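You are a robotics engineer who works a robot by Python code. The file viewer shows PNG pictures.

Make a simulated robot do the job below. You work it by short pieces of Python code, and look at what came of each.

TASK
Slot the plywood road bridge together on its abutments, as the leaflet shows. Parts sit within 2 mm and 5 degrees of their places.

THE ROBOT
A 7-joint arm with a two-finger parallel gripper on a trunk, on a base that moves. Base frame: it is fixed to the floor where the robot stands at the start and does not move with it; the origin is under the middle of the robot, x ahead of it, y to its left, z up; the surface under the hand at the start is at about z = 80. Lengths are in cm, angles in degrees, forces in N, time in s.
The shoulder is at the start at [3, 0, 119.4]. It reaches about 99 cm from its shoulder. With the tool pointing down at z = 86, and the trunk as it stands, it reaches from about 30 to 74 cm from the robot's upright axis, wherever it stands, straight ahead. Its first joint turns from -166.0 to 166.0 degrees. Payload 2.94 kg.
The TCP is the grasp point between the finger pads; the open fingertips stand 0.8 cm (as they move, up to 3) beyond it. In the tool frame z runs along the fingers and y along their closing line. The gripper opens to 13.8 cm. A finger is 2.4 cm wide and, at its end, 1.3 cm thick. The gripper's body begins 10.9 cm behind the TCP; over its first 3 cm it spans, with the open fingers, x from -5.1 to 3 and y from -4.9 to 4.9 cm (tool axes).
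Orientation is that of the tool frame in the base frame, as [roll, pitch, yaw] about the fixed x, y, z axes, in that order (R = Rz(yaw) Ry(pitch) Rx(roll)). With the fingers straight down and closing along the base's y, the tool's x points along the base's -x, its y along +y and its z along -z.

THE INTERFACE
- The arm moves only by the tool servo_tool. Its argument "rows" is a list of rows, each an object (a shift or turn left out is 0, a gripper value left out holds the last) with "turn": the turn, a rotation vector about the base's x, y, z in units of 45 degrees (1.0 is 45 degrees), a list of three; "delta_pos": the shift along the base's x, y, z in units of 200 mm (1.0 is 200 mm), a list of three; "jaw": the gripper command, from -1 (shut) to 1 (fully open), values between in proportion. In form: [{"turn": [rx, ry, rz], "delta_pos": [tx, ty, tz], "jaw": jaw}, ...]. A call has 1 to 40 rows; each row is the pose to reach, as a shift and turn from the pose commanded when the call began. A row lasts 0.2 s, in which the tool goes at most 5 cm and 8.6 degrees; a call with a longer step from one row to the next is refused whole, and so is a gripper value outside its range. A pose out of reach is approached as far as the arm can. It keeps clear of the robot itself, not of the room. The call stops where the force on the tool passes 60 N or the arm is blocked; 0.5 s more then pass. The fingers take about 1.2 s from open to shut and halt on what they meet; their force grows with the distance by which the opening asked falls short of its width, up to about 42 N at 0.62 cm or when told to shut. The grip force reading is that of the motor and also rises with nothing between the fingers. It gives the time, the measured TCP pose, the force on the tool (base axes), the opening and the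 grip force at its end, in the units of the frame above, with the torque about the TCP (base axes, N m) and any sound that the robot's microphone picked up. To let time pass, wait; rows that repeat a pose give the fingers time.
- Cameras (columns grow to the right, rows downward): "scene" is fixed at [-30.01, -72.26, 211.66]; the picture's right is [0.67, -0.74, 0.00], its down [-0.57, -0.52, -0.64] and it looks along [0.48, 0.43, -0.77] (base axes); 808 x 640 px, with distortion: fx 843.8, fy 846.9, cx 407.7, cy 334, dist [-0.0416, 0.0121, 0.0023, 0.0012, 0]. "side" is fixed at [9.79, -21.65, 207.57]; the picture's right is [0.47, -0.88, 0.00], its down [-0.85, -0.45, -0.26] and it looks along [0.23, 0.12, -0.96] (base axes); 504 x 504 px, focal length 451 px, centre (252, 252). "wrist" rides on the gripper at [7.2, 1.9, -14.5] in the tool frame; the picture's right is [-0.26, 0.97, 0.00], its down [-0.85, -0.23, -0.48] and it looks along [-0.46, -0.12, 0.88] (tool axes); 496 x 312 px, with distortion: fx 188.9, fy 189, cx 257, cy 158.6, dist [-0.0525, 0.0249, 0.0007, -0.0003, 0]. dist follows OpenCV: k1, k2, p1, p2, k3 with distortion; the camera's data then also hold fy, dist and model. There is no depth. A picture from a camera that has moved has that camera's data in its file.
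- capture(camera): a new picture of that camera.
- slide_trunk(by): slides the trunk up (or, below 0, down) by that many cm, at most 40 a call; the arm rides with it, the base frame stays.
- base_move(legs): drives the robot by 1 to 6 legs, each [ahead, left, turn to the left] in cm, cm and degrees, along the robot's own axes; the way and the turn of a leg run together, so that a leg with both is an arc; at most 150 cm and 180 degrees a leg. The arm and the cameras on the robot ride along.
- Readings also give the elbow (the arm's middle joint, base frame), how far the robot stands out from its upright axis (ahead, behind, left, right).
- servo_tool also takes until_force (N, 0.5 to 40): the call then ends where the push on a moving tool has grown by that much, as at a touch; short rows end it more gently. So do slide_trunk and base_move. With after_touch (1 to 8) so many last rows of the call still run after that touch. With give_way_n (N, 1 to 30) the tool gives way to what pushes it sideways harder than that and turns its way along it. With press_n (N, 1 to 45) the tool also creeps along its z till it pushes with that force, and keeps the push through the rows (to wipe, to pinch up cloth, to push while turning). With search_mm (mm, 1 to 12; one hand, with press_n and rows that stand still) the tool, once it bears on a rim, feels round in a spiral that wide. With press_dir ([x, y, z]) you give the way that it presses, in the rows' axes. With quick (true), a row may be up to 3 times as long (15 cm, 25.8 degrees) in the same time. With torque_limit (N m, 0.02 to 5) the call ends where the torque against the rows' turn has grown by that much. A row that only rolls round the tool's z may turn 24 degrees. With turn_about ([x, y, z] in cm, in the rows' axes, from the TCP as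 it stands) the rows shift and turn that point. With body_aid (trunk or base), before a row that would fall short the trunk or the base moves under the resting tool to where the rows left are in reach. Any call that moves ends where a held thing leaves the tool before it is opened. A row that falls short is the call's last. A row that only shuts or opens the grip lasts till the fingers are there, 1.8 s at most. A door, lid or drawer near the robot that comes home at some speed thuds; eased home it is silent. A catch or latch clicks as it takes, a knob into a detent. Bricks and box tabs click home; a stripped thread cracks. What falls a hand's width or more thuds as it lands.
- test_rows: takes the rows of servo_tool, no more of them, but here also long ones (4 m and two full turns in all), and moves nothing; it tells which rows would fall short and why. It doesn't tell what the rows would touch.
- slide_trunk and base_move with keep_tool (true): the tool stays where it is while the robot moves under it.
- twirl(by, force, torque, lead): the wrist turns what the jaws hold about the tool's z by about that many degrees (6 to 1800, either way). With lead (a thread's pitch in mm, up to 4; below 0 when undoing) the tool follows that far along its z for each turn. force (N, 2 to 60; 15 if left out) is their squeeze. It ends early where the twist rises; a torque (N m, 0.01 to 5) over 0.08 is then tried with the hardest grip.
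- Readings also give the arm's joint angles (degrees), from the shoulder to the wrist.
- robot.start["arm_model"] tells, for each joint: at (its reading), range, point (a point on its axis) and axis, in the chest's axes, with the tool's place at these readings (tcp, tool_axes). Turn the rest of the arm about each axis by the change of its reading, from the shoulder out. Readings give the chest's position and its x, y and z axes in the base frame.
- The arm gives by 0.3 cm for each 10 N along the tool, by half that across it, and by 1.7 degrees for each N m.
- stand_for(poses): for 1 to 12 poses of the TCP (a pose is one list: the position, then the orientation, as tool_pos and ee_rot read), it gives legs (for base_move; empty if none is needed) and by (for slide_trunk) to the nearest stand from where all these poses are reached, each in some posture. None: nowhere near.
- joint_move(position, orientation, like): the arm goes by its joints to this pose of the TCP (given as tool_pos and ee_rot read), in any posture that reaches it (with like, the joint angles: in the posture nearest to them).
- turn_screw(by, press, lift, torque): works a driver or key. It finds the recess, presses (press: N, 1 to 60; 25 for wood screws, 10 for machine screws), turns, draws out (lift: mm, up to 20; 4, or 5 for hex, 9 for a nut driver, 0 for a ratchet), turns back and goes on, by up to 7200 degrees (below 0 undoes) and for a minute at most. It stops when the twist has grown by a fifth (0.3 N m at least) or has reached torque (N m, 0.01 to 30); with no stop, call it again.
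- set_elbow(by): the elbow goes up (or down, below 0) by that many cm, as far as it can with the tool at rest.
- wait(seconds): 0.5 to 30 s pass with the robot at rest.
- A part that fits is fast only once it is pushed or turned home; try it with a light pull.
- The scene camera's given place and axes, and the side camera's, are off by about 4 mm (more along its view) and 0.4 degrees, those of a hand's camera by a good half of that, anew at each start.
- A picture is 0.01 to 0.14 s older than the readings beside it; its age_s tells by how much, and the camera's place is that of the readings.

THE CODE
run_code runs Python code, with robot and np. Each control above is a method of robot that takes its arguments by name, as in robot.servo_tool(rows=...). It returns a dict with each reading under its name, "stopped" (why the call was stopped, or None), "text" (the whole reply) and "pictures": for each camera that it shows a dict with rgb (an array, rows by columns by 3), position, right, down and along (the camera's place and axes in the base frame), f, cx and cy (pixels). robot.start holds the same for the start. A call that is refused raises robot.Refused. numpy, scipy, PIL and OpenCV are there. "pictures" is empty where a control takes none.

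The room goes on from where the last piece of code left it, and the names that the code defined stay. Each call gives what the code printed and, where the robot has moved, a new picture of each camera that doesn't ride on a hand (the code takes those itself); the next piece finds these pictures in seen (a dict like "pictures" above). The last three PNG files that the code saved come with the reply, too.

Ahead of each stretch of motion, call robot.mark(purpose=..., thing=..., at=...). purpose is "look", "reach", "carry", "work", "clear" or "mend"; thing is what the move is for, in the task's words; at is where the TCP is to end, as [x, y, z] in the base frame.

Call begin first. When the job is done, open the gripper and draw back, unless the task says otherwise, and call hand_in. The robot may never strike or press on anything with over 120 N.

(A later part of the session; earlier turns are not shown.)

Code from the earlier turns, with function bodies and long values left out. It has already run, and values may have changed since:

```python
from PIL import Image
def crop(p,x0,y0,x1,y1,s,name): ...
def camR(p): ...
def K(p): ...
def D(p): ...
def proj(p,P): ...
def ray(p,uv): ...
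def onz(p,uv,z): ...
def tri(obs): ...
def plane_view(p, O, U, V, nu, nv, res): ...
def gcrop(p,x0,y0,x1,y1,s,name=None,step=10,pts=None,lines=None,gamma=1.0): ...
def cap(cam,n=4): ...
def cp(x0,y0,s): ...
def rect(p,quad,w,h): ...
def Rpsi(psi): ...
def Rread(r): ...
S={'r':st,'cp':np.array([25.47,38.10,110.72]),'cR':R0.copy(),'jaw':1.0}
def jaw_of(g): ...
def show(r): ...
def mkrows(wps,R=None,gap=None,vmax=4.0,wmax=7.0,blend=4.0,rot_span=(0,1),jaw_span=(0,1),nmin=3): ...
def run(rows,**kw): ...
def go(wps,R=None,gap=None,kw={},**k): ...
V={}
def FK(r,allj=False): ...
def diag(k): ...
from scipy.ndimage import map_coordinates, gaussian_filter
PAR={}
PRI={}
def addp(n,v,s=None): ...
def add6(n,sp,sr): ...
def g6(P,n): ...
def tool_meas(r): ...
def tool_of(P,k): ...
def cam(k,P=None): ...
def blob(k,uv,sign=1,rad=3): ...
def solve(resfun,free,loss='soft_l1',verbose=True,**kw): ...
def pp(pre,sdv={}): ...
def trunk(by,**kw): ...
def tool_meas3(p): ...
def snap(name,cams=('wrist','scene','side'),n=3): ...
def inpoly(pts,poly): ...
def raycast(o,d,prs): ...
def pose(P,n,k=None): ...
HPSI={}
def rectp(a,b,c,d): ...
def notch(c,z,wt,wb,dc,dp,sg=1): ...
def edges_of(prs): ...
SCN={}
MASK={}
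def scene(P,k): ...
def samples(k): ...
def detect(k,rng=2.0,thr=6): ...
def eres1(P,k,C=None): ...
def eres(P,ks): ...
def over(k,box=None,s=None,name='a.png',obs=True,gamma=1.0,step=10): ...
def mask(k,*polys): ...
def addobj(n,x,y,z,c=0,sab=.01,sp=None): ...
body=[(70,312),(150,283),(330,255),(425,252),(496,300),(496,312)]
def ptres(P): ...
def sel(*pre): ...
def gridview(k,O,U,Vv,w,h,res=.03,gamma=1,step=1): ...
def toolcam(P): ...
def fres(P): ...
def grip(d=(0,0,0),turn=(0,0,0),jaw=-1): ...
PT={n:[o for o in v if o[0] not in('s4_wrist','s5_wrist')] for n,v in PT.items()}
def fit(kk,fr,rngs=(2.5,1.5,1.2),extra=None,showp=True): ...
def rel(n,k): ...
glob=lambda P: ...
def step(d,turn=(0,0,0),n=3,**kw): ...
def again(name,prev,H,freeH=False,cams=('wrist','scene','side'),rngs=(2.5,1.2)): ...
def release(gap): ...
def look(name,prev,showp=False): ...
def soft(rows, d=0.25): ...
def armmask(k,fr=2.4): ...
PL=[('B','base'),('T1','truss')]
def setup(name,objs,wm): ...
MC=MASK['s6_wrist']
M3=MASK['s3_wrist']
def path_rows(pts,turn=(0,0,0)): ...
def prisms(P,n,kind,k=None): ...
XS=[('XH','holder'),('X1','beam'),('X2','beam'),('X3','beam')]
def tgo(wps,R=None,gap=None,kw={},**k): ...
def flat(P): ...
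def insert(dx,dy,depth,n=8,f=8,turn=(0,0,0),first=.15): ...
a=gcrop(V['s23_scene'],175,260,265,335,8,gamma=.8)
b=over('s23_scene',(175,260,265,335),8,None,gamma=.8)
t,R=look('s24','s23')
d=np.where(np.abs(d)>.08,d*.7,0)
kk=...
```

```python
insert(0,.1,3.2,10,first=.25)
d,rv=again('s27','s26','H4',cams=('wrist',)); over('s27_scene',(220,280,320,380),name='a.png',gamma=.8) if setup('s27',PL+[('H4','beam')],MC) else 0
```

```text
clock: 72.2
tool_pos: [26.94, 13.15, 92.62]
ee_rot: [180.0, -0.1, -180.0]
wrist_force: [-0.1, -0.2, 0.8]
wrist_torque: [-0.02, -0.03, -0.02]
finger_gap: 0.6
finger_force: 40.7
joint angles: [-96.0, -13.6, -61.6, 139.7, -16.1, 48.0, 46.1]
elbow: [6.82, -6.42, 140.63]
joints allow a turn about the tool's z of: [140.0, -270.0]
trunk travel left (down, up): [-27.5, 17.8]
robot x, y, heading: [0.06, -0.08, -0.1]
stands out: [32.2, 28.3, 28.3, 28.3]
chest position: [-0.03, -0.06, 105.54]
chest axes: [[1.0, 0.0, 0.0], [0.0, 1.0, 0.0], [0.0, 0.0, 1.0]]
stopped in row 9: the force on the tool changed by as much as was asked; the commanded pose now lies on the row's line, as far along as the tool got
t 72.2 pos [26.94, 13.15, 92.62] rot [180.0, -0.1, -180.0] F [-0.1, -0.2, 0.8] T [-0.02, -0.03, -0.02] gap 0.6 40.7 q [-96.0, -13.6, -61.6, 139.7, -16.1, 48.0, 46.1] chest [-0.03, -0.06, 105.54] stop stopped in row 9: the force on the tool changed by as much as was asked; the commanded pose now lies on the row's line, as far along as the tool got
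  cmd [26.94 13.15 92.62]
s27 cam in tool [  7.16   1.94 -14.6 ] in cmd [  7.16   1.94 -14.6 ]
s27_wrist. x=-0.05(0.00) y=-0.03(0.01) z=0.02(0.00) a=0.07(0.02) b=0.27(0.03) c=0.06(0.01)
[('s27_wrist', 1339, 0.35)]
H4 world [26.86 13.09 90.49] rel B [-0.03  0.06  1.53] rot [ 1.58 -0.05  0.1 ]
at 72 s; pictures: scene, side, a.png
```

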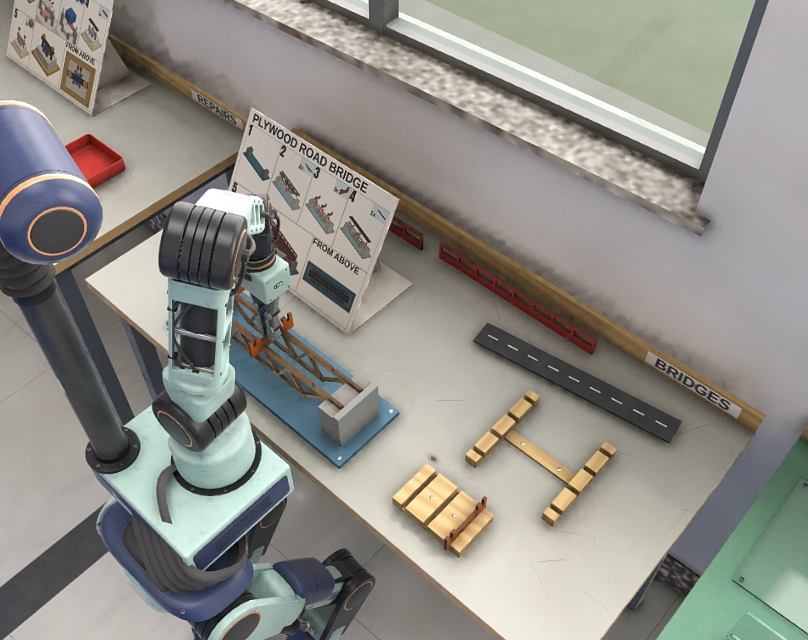

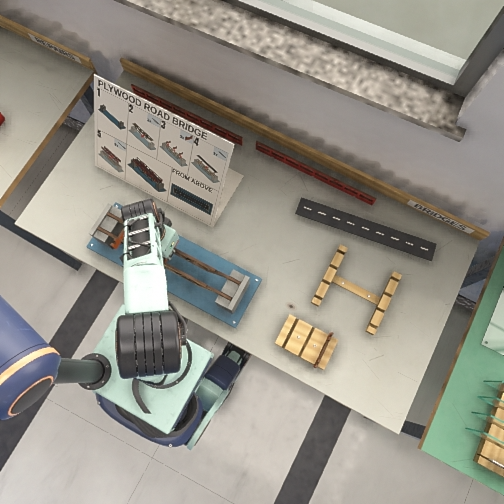

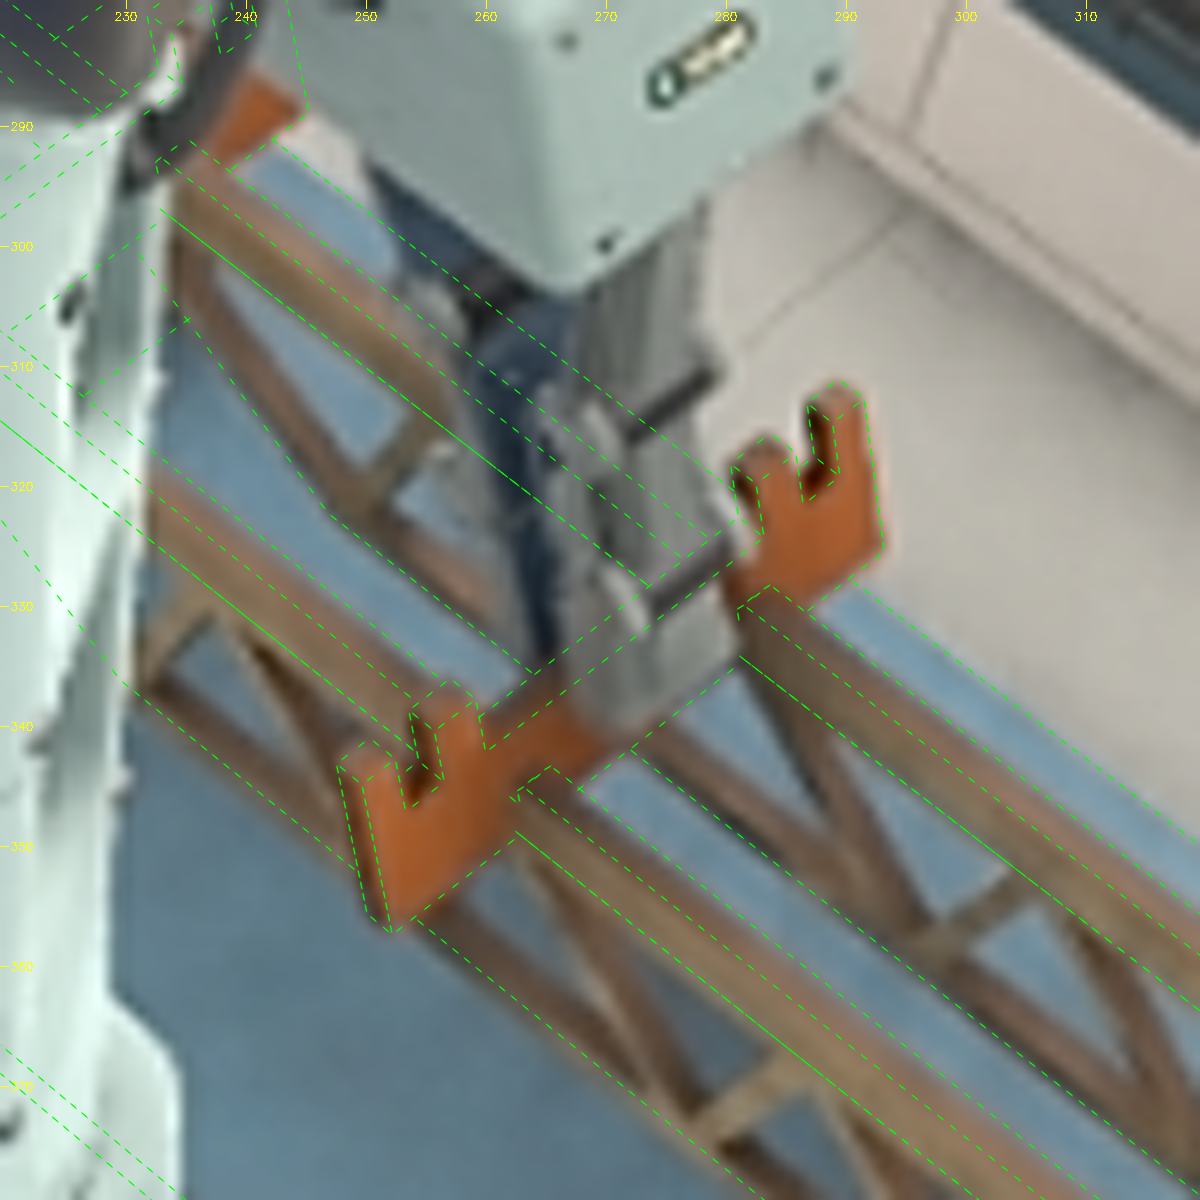

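```python
robot.mark(purpose='clear',thing='second cross beam',at=[26.94,13.15,98])
release(2.6)
robot.mark(purpose='reach',thing='third cross beam',at=[24.87,-36.02,85.2])
tgo([(26.94,13.15,99),(28,-8,98.5),(24.98,-35.9,95),(24.98,-35.9,87.5)],Rpsi(0.05),blend=[3,8,4])
snap('s28')
addobj('C2',26.87,13.08,90.47,0,sab=1); PL.append(('C2','beam'))
kk=setup('s28',PL+[XS[0],XS[3]],M3)
fit(kk,sel('C2.','s28_')); rel('C2',None); t=tool_of(PAR,'s28_wrist')[0]; print(t)
if np.abs(t[:2]-[24.87,-36.02]).max()<.45:
    run(soft(mkrows([(24.98,-35.9,85.2)],Rpsi(0.05),vmax=1.3),.15))
    t,R=look('s29','s28')
    d=np.array([24.87,-36.02,85.22])-t; d=np.where(np.abs(d)>.08,d*.7,0); print(d)
    if np.abs(d).max()<.3 and abs(S['r']['wrist_force'][2])<4:
        grip(d); p=snap('s30')
        print(robot.test_rows(rows=mkrows([(S['cp'][0],S['cp'][1],98.5),(26.95,-.9,98.5),(26.95,-.9,92.0)],Rpsi(0.03),blend=[8,2.5]))['text'])
```

```text
t 73.4 pos [26.93, 13.15, 92.61] rot [180.0, -0.1, -180.0] F [0.5, 0.1, 0.3] T [-0.01, -0.01, 0.0] gap 2.6 0.0 q [-96.0, -13.6, -61.6, 139.7, -16.1, 48.0, 46.1] chest [-0.03, -0.06, 105.55] stop None
  cmd [26.94 13.15 92.62]
19 every row is in reach
t 77.5 pos [24.89, -36.06, 87.76] rot [-180.0, 0.1, -179.9] F [0.5, -0.8, 0.9] T [0.02, -0.03, 0.01] gap 2.6 0.1 q [-61.8, -66.6, -89.9, 116.6, -68.8, 79.8, -3.6] chest [-0.03, -0.06, 105.49] stop None
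  cmd [ 24.98 -35.9   87.5 ]
s28 cam in tool [  7.16   2.02 -14.47] in cmd [  7.28   1.86 -14.72]
C2. x=26.95(0.03) y=13.18(0.04) z=90.45(0.06) a=-0.37(0.46) b=1.47(0.46) c=1.45(0.27)
s28_wrist. x=-0.09(0.01) y=-0.09(0.01) z=-0.05(0.02) a=0.05(0.04) b=-0.04(0.06) c=-0.05(0.04)
[('s28_wrist', 348, 0.18), ('s28_scene', 1277, 0.15), ('s28_side', 727, 0.15)]
C2 world [26.95 13.18 90.45] rel B [0.06 0.14 1.5 ] rot [-0.35  1.47  1.4 ]
[ 24.77 -36.13  87.65]
t 78.8 pos [24.84, -35.96, 85.26] rot [-179.9, 0.1, -179.9] F [-0.2, -0.8, -0.5] T [-0.01, 0.0, -0.02] gap 2.6 0.0 q [-62.5, -68.6, -92.5, 117.5, -71.9, 78.1, -2.4] chest [-0.03, -0.06, 105.54] stop None
  cmd [ 24.98 -35.9   85.2 ]
s29 cam in tool [  7.21   1.91 -14.49] in cmd [  7.38   1.87 -14.53]
tool [ 24.82 -36.1   85.23] err [-0.16 -0.2   0.03] [-0.   -0.21 -0.05]
[0. 0. 0.]
t 80.4 pos [24.84, -35.95, 85.3] rot [-179.9, 0.1, -179.9] F [0.5, 0.1, 0.2] T [0.03, 0.02, 0.0] gap 0.61 41.6 q [-62.5, -68.5, -92.5, 117.5, -71.8, 78.1, -2.4] chest [-0.03, -0.06, 105.54] stop None
  cmd [ 24.98 -35.9   85.2 ]
s30 cam in tool [  7.2    1.91 -14.49] in cmd [  7.37   1.88 -14.57]
every row is in reach
at 80 s; pictures: scene, side
```

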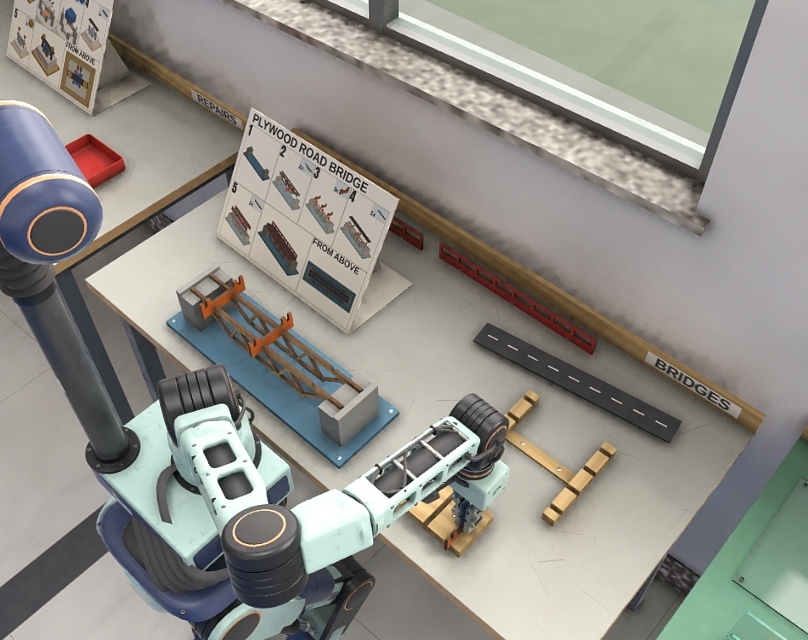

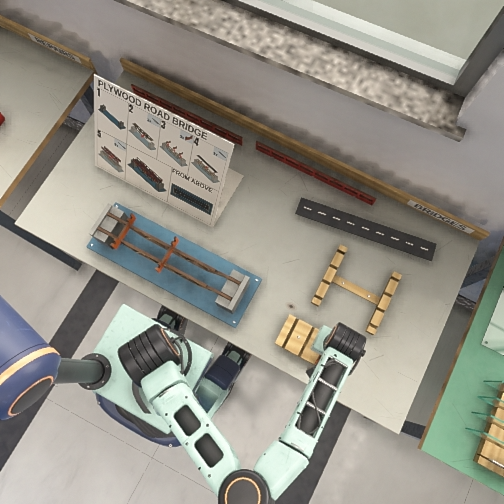

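```python
robot.mark(purpose='carry',thing='third cross beam',at=[26.88,-0.95,92.6])
tgo([(S['cp'][0],S['cp'][1],98.5),(26.95,-.87,98.5),(26.95,-.87,95.0)],Rpsi(0.03),blend=[8,2.5])
p=snap('s31')
HPSI['H5']=0; addobj('H5',.03,0,-2.2,0,sab=.5,sp=.15); PRI['H5.c']=(0,.2); PRI['H5.y']=(0,.02)
kk=setup('s31',PL+[('H5','beam')],MC)+setup('s30',[('B','base'),XS[0],('H5','beam')],MC)
fit(kk+['s26_wrist','s28_scene','s28_side'],sel('H5.','s30_','s31_','C1.','C2.')); rel('H5','s31_wrist'); print(pose(PAR,'H5','s30_wrist')[1]); rel('C1',None); rel('C2',None)
over('s31_wrist',(120,30,496,240),name='a.png',gamma=.8); over('s31_scene',(280,325,380,425),name='b.png',gamma=.8);
```

```text
16 every row is in reach
t 84.1 pos [27.04, -0.98, 95.2] rot [-179.9, 0.1, -179.9] F [-0.2, 0.5, 0.8] T [0.01, 0.01, -0.01] gap 0.61 40.8 q [-75.4, -37.0, -58.7, 142.5, -35.1, 63.6, 39.9] chest [0.08, -0.04, 105.47] stop None
  cmd [26.95 -0.87 95.  ]
s31 cam in tool [  7.17   1.99 -14.55] in cmd [  7.11   1.89 -14.73]
C1. x=26.94(0.01) y=27.13(0.02) z=90.50(0.02) a=-0.87(0.21) b=0.87(0.17) c=0.67(0.12)
C2. x=26.89(0.01) y=13.15(0.02) z=90.50(0.03) a=-0.12(0.22) b=0.61(0.19) c=0.27(0.13)
H5. x=0.03(0.01) y=-0.02(0.01) z=-2.17(0.03) a=1.93(0.16) b=-0.18(0.21) c=0.08(0.11)
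s30_wrist. x=0.01(0.01) y=-0.08(0.01) z=-0.03(0.02) a=0.06(0.05) b=-0.06(0.07) c=-0.05(0.04)
s31_wrist. x=-0.08(0.01) y=0.01(0.01) z=0.01(0.01) a=0.00(0.03) b=0.25(0.04) c=-0.09(0.02)
[('s31_wrist', 1059, 0.25), ('s31_scene', 817, 0.15), ('s31_side', 385, 0.15), ('s30_wrist', 294, 0.15), ('s30_scene', 814, 0.15), ('s30_side', 353, 0.15), ('s26_wrist', 1501, 0.25), ('s28_scene', 1268, 0.15), ('s28_side', 728, 0.15)]
H5 world [27.03 -0.95 93.  ] rel B [  0.13 -13.99   4.04] rot [ 1.89 -0.06 -0.01]
[ 24.89 -36.1   83.08]
C1 world [26.94 27.13 90.5 ] rel B [ 0.07 14.1   1.54] rot [-0.87  0.88  0.61]
C2 world [26.89 13.15 90.5 ] rel B [0.   0.12 1.54] rot [-0.12  0.61  0.22]
at 84 s; pictures: scene, side, a.png, b.png
```

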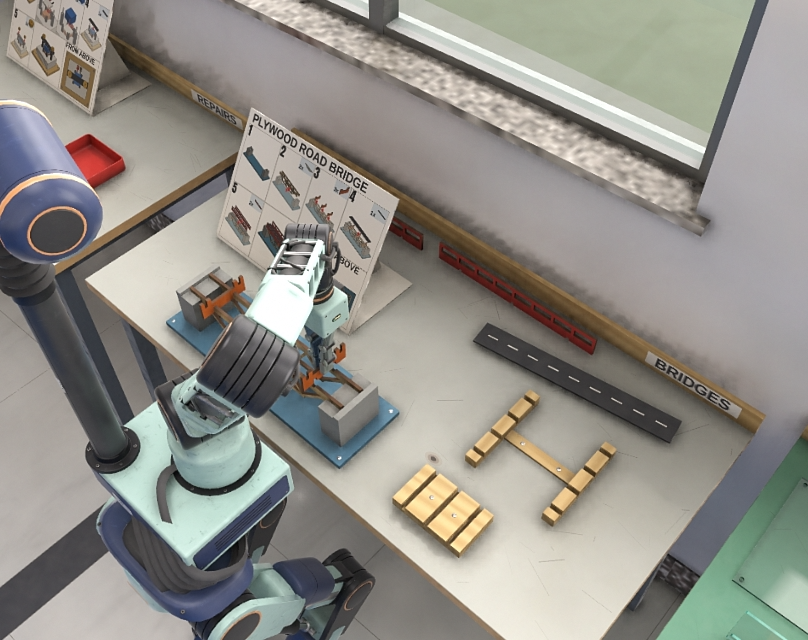

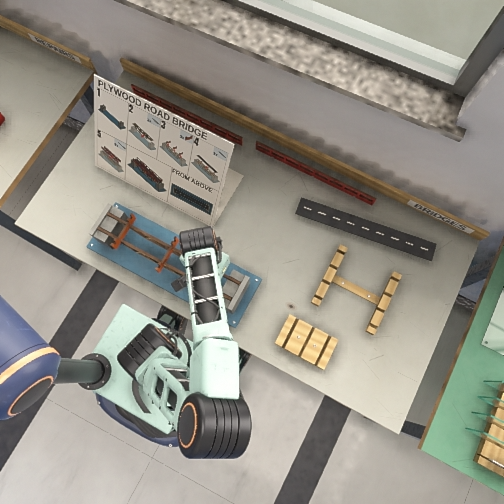

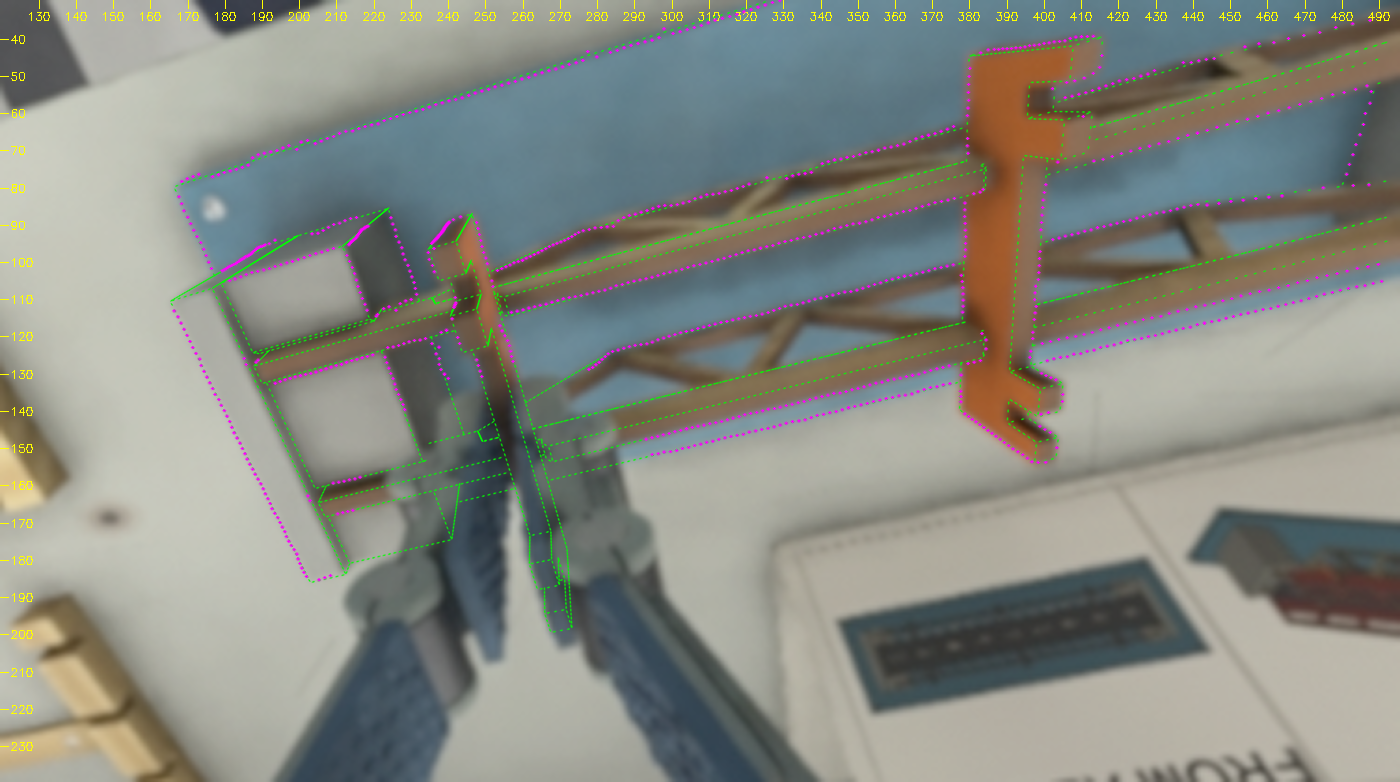

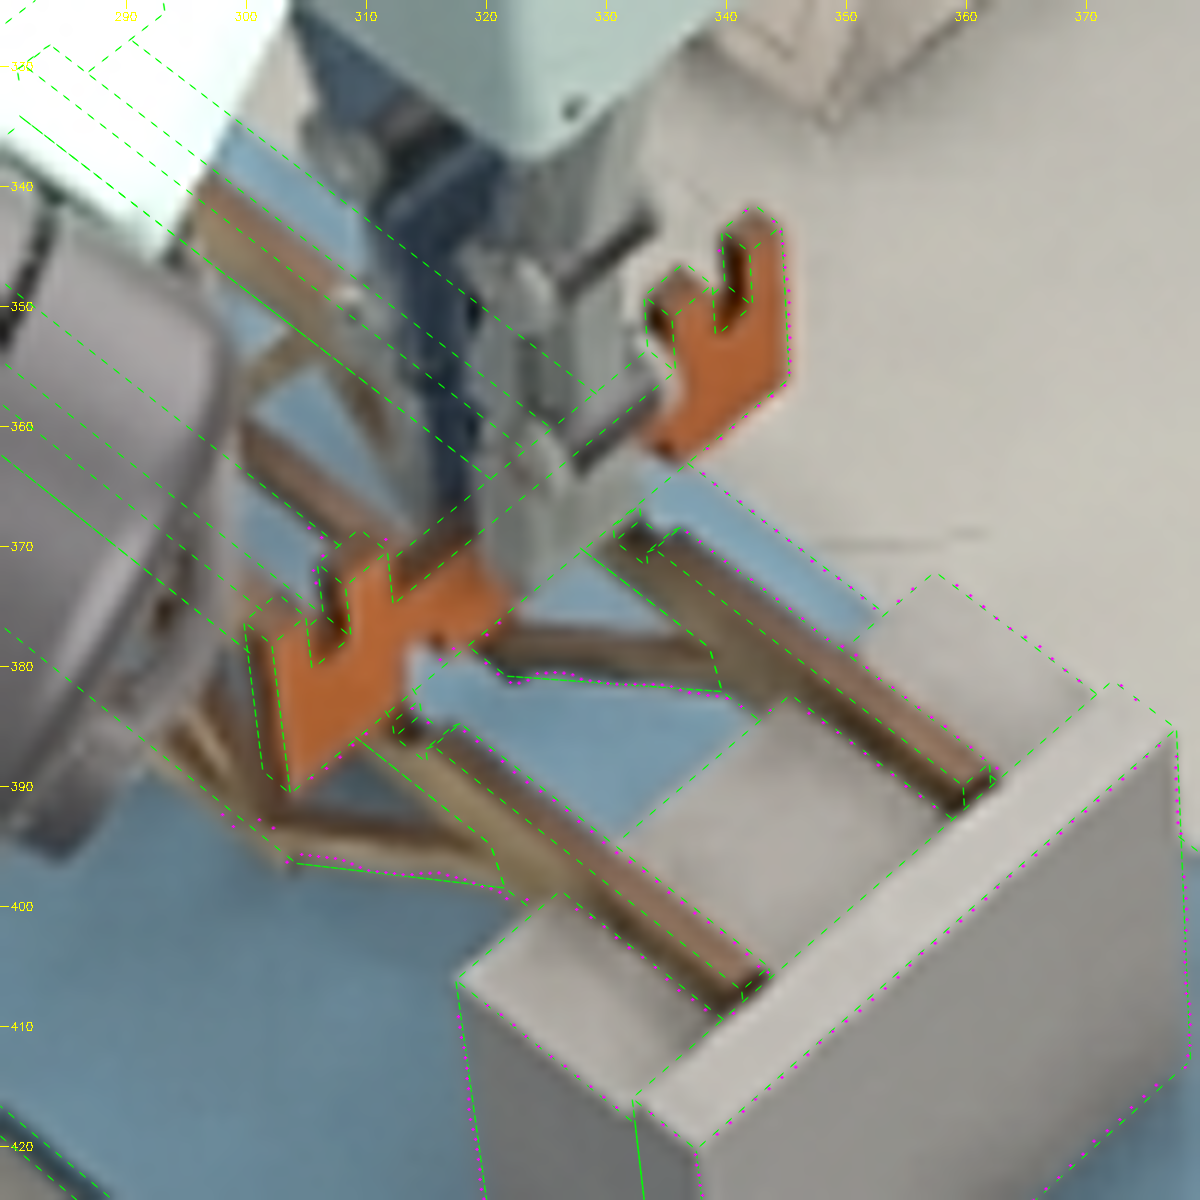

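```python
insert(-.11,-.02,3.3,10,first=.25)
d,rv=again('s32','s31','H5',cams=('wrist',)); setup('s32',PL+[('H5','beam')],MC); over('s32_scene',(280,325,380,425),name='a.png',gamma=.8)
a=gridview('s31_scene',(60.0,-9,84),(0,-1,0),(0,0,-1),46,1,.033)
Rd,td=pose(PAR,'DK'); u=Rd[:,1]; O=td-Rd[:,0]*2.83+u*23+[0,0,2]
ims=[gridview(k,O,-u,(0,0,-1),46,6,.033,gamma=.55) for k in('s31_scene','s11_wrist','s12_wrist','s4_wrist','s2_wrist')]
Image.fromarray(np.vstack(ims)).save('b.png')
a=gcrop(V['s10_wrist'],410,180,496,266,8,gamma=.55); b=gcrop(V['s31_scene'],620,385,706,471,8,gamma=.55); Image.fromarray(np.hstack([a,b])).save('c.png')
```

```text
clock: 86.5
tool_pos: [26.87, -0.84, 92.64]
ee_rot: [-179.9, 0.1, -179.9]
wrist_force: [0.4, 0.4, 0.5]
wrist_torque: [-0.03, -0.03, 0.0]
finger_gap: 0.61
finger_force: 41.2
joint angles: [-76.6, -34.5, -62.9, 145.2, -36.6, 58.0, 39.8]
elbow: [1.42, -19.25, 136.28]
joints allow a turn about the tool's z of: [160.0, -240.0]
trunk travel left (down, up): [-27.6, 17.8]
robot x, y, heading: [0.06, -0.08, -0.1]
stands out: [31.9, 28.3, 28.3, 28.3]
chest position: [0.08, -0.04, 105.47]
chest axes: [[1.0, 0.0, 0.0], [0.0, 1.0, 0.0], [0.0, 0.0, 1.0]]
stopped in row 9: the force on the tool changed by as much as was asked; the commanded pose now lies on the row's line, as far along as the tool got
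t 86.5 pos [26.87, -0.84, 92.64] rot [-179.9, 0.1, -179.9] F [0.4, 0.4, 0.5] T [-0.03, -0.03, 0.0] gap 0.61 41.2 q [-76.6, -34.5, -62.9, 145.2, -36.6, 58.0, 39.8] chest [0.08, -0.04, 105.47] stop stopped in row 9: the force on the tool changed by as much as was asked; the commanded pose now lies on the row's line, as far along as the tool got
  cmd [26.87 -0.84 92.64]
s32 cam in tool [  7.25   1.8  -14.59] in cmd [  7.25   1.8  -14.59]
s32_wrist. x=-0.07(0.01) y=-0.04(0.01) z=0.09(0.01) a=0.01(0.05) b=0.28(0.04) c=-0.09(0.02)
[('s32_wrist', 943, 0.34)]
H5 world [26.81 -0.99 90.57] rel B [ -0.09 -14.03   1.61] rot [ 1.83 -0.05  0.02]
at 86 s; pictures: scene, side, a.png, b.png, c.png
```

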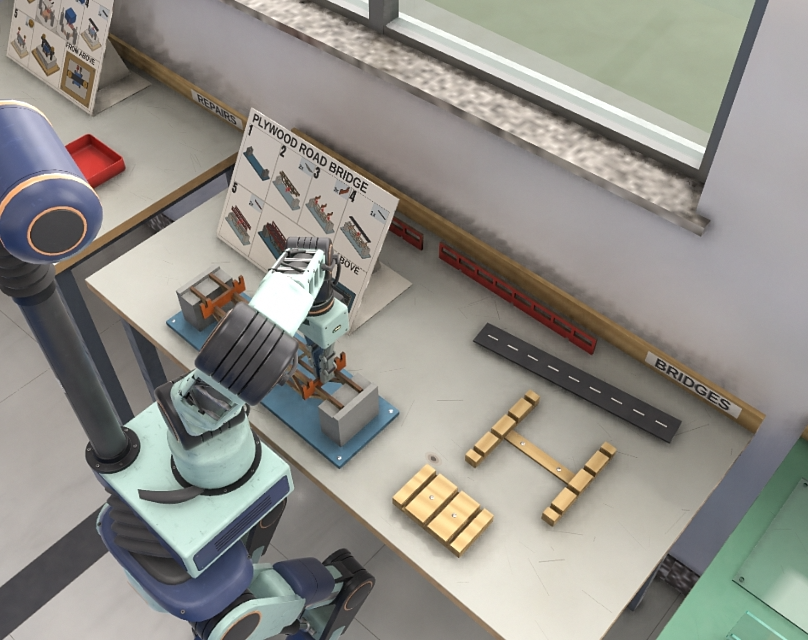

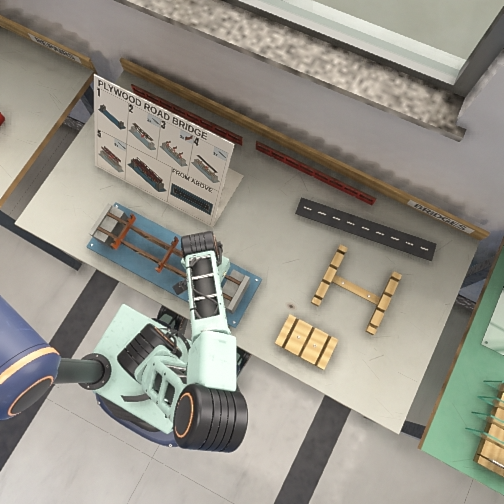

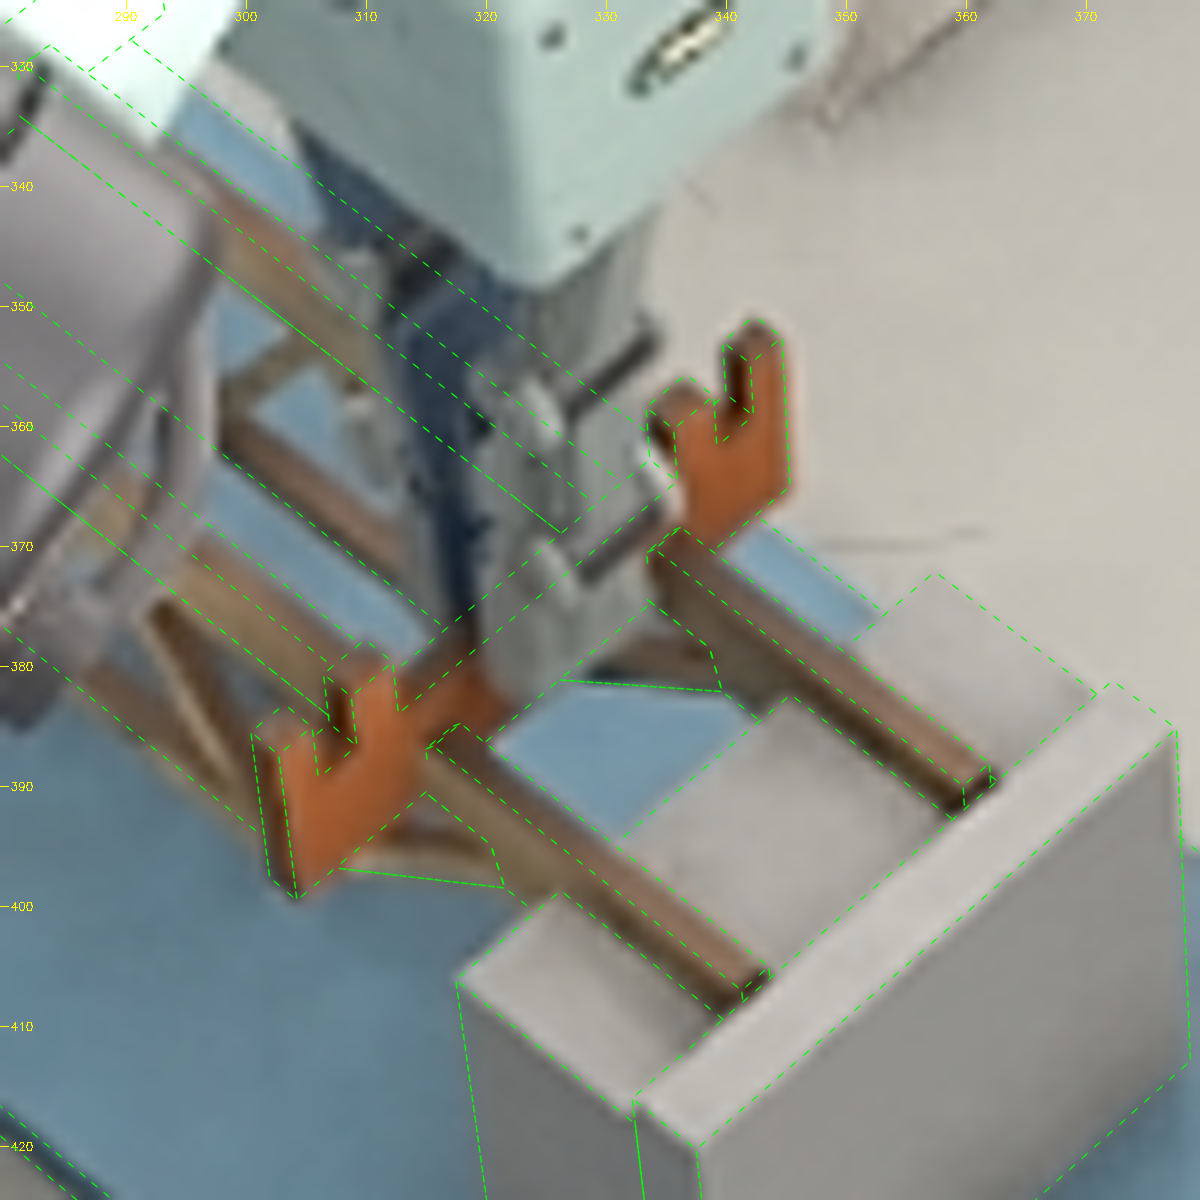

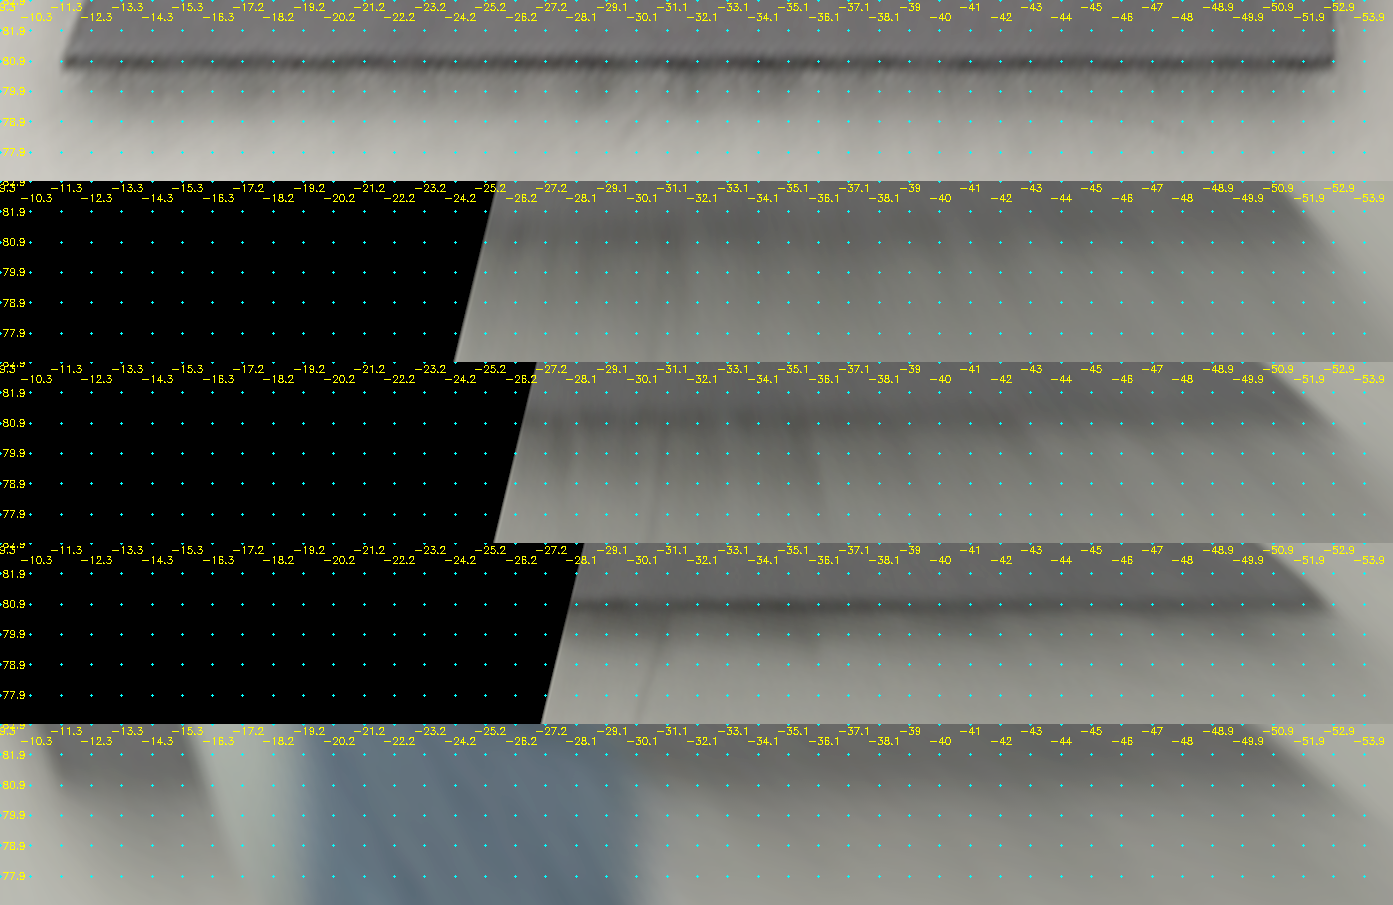

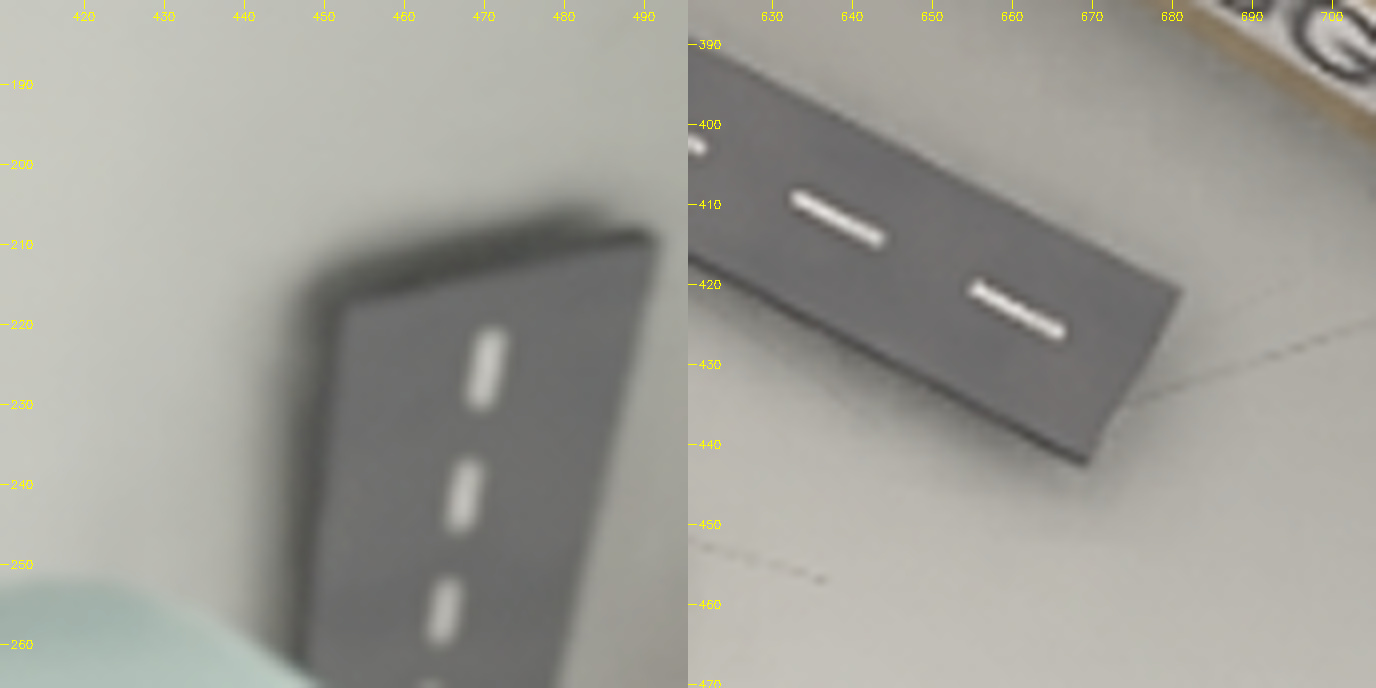

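```python
robot.mark(purpose='clear',thing='third cross beam',at=[26.87,-0.85,98])
release(2.6)
Rd,td=pose(PAR,'DK'); G=td-Rd[:,1]*2.3; print(G)
robot.mark(purpose='reach',thing='road deck',at=[float(G[0]),float(G[1]),83.0])
tgo([(26.87,-.84,99),(G[0]-2,G[1]+1.5,93),(G[0],G[1],86.5)],Rpsi(-90+7.84),gap=8.2,blend=[3,4],rot_span=(.1,.92),jaw_span=(.15,.8))
p=snap('s33'); diag('s33_wrist'); print(S['r']['elbow']); gcrop(p,0,0,496,312,2.8,'a.png',step=20);
```

```text
t 87.8 pos [26.86, -0.84, 92.63] rot [-179.9, 0.1, -179.9] F [-0.3, 0.2, 0.0] T [-0.01, 0.01, 0.0] gap 2.61 0.0 q [-76.5, -34.5, -62.9, 145.3, -36.7, 57.9, 39.8] chest [0.08, -0.04, 105.47] stop None
  cmd [26.87 -0.84 92.64]
[ 63.01 -34.    80.94]
19 every row is in reach
t 91.9 pos [62.81, -34.06, 86.47] rot [-179.8, -0.1, 98.0] F [-0.3, 0.3, 0.1] T [0.01, 0.03, -0.02] gap 8.15 0.1 q [-135.9, -71.5, -128.0, 37.3, -48.7, 84.5, 66.6] chest [0.08, -0.04, 105.47] stop None
  cmd [ 63.01 -34.    86.5 ]
s33 cam in tool [  7.15   2.   -14.7 ] in cmd [  7.1    1.83 -14.67]
s33_wrist FK [ 62.92 -34.07  86.41] read [62.81, -34.06, 86.47] cmd [ 63.01 -34.    86.5 ] fromcam [ 62.86 -34.11  86.68] | rot err FK [0.07 0.3  0.15] read [0.07 0.21 0.16] cam [-0.    0.38  0.03]
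[29.85, -22.25, 114.74]
at 92 s; pictures: scene, side, a.png
```

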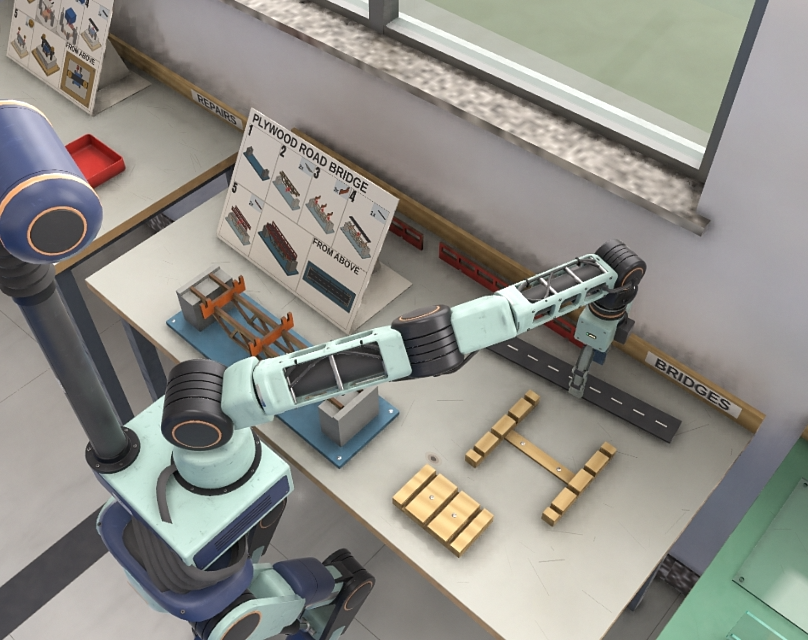

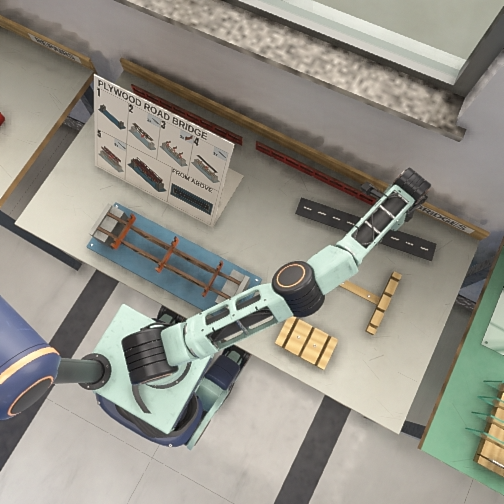

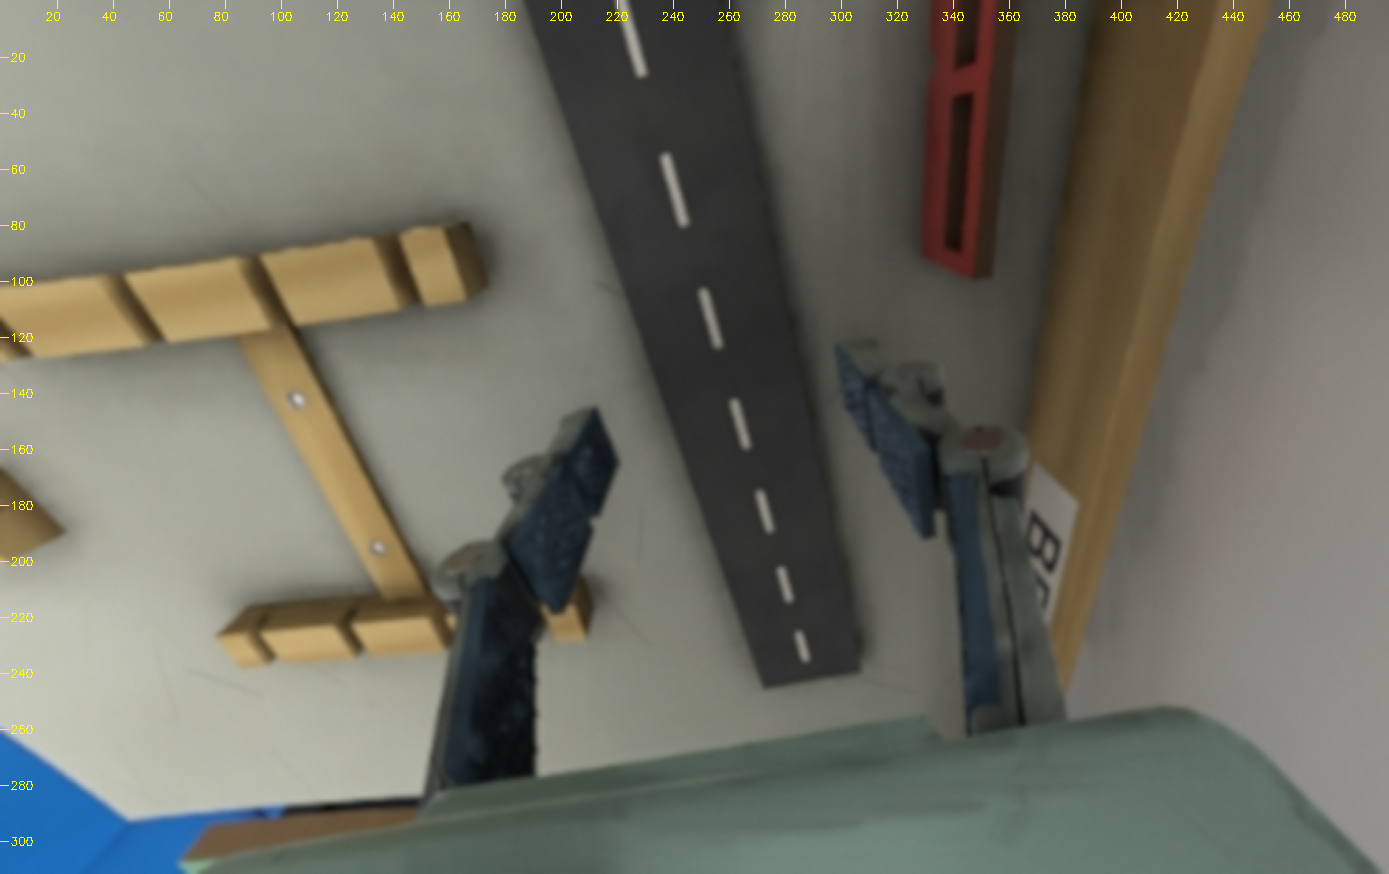

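```python
addp('deck.dp',42/9,.05); addp('deck.d0',0,.02); PRI['deck.t']=(.6,.05); PAR['deck.t']=.6; PAR['DK.z']=81.1
DASH={}
def dashes(k,n):
    R,t=pose(PAR,n,k); c=cam(k); out=[]; H,Wd=c['rgb'].shape[:2]
    for i in range(-4,5):
        X=t+R[:,1]*(i*PAR['deck.dp']+PAR['deck.d0'])
        ok=True
        for it in range(2):
            a,b=np.meshgrid(np.arange(-.9,.91,.05),np.arange(-1.9,1.91,.05)); Q=X+a.reshape(-1,1)*R[:,0]+b.reshape(-1,1)*R[:,1]
            if ((Q-c['position'])@c['along']).min()<5: ok=False; break
            uv=proj(c,Q)
            if uv.min()<1 or uv[:,0].max()>Wd-2 or uv[:,1].max()>H-2: ok=False; break
            if k in MASK and MASK[k][uv[:,1].astype(int),uv[:,0].astype(int)].any(): ok=False; break
            g=map_coordinates(V[k]['rgbf'].mean(2),[uv[:,1],uv[:,0]],order=1); g=g-np.median(g); w=np.clip(g-.25*g.max(),0,.4*g.max())
            if g.max()<30: ok=False; break
            X=(Q*w[:,None]).sum(0)/w.sum()
        if ok: out.append((i,proj(c,X)[0]))
    DASH[k]=(n,out)
def dres(P,kk):
    o=[np.zeros(0)]
    for k in kk:
        n,l=DASH[k]
        if not l: continue
        R,t=pose(P,n,k); X=[t+R[:,1]*(i*P['deck.dp']+P['deck.d0']) for i,_ in l]
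        o.append(((proj(cam(k,P),X)-[u for _,u in l])/.15).ravel())
    return np.concatenate(o)
f8=[[(204,146),(214,143),(222,166),(202,220),(192,226),(192,280),(148,285),(154,200),(178,166)],[(297,122),(313,119),(337,130),(368,158),(382,258),(343,262),(337,194),(326,192),(300,145)]]
mask('s33_wrist',body,*f8); M8=MASK['s33_wrist']
addobj('C3',26.85,-.97,90.5,0,sab=1); PL.append(('C3','beam'))
kk=setup('s33',PL+[('DK','deck'),('R1','rail')],M8); SCN['s33_wrist']=[('DK','deck'),('R1','rail')]
for k in('s31_scene','s31_side'): SCN[k]=SCN[k]+[('DK','deck'),('R1','rail')]
kd=['s33_wrist','s31_scene','s31_side','s11_wrist','s12_wrist','s3_wrist','s4_wrist']
for k in kd: dashes(k,'DK')
print([(k,len(DASH[k][1])) for k in kd])
for n,uv in(('rs1',(106,142)),('rs2',(135,195))): PT[n].append(('s33_wrist',blob('s33_wrist',uv,1,5)))
fit(list(dict.fromkeys(kk+kd)),sel('s33_','DK.','deck.','C3.','R1.','rail.'),extra=lambda P:dres(P,kd))
print(np.abs(dres(PAR,kd)).mean()*.15); rel('C3',None); t,R=tool_of(PAR,'s33_wrist'); Rd,td=pose(PAR,'DK'); print(t,Rd.T@(t-td))
tc=toolcam(PAR)
for uv,y in(((212.8,145),-4.1),((298,123),4.1)):
    d=ray(tc,uv)[0]; print(tc['position']+d*(1.19-tc['position'][0])/d[0])
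over('s33_wrist',(170,0,400,260),name='a.png',gamma=.7); over('s33_side',(80,190,270,335),name='b.png',obs=False);
```

```text
[('s33_wrist', 6), ('s31_scene', 9), ('s31_side', 9), ('s11_wrist', 5), ('s12_wrist', 5), ('s3_wrist', 5), ('s4_wrist', 5)]
C3. x=26.67(0.08) y=-1.08(0.11) z=91.01(0.62) a=0.65(0.56) b=-0.30(0.78) c=0.20(0.30)
DK. x=62.72(0.01) y=-31.72(0.01) z=80.99(0.01) a=0.01(0.01) b=0.00(0.01) c=7.82(0.02)
R1. x=71.00(0.02) y=-10.62(0.01) z=83.85(0.04) a=0.00(0.01) b=0.00(0.01) c=0.07(0.02)
deck. l=20.98(0.01) w=2.80(0.01) t=0.53(0.02) dp=4.51(0.00) d0=-0.01(0.01)
rail. l=19.98(0.01) h=3.94(0.03) t=0.62(0.02) nw=0.52(0.06) nb=0.36(0.05) nd=0.54(0.03)
s33_wrist. x=-0.04(0.01) y=-0.01(0.01) z=0.01(0.02) a=-0.05(0.06) b=0.00(0.08) c=0.04(0.03)
[('s33_wrist', 298, 0.11), ('s33_scene', 1223, 0.15), ('s33_side', 864, 0.15), ('s31_scene', 1424, 0.15), ('s31_side', 769, 0.15), ('s11_wrist', 830, 0.15), ('s12_wrist', 647, 0.16), ('s3_wrist', 905, 0.15), ('s4_wrist', 1005, 0.15)]
0.13327057316894703
C3 world [26.67 -1.08 91.01] rel B [ -0.23 -14.11   2.05] rot [ 0.65 -0.3   0.14]
[ 62.83 -34.07  86.49] [-0.21 -2.35  5.5 ]
[ 1.19 -4.06  2.51]
[1.19 4.14 2.55]
at 92 s; pictures: a.png, b.png
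```

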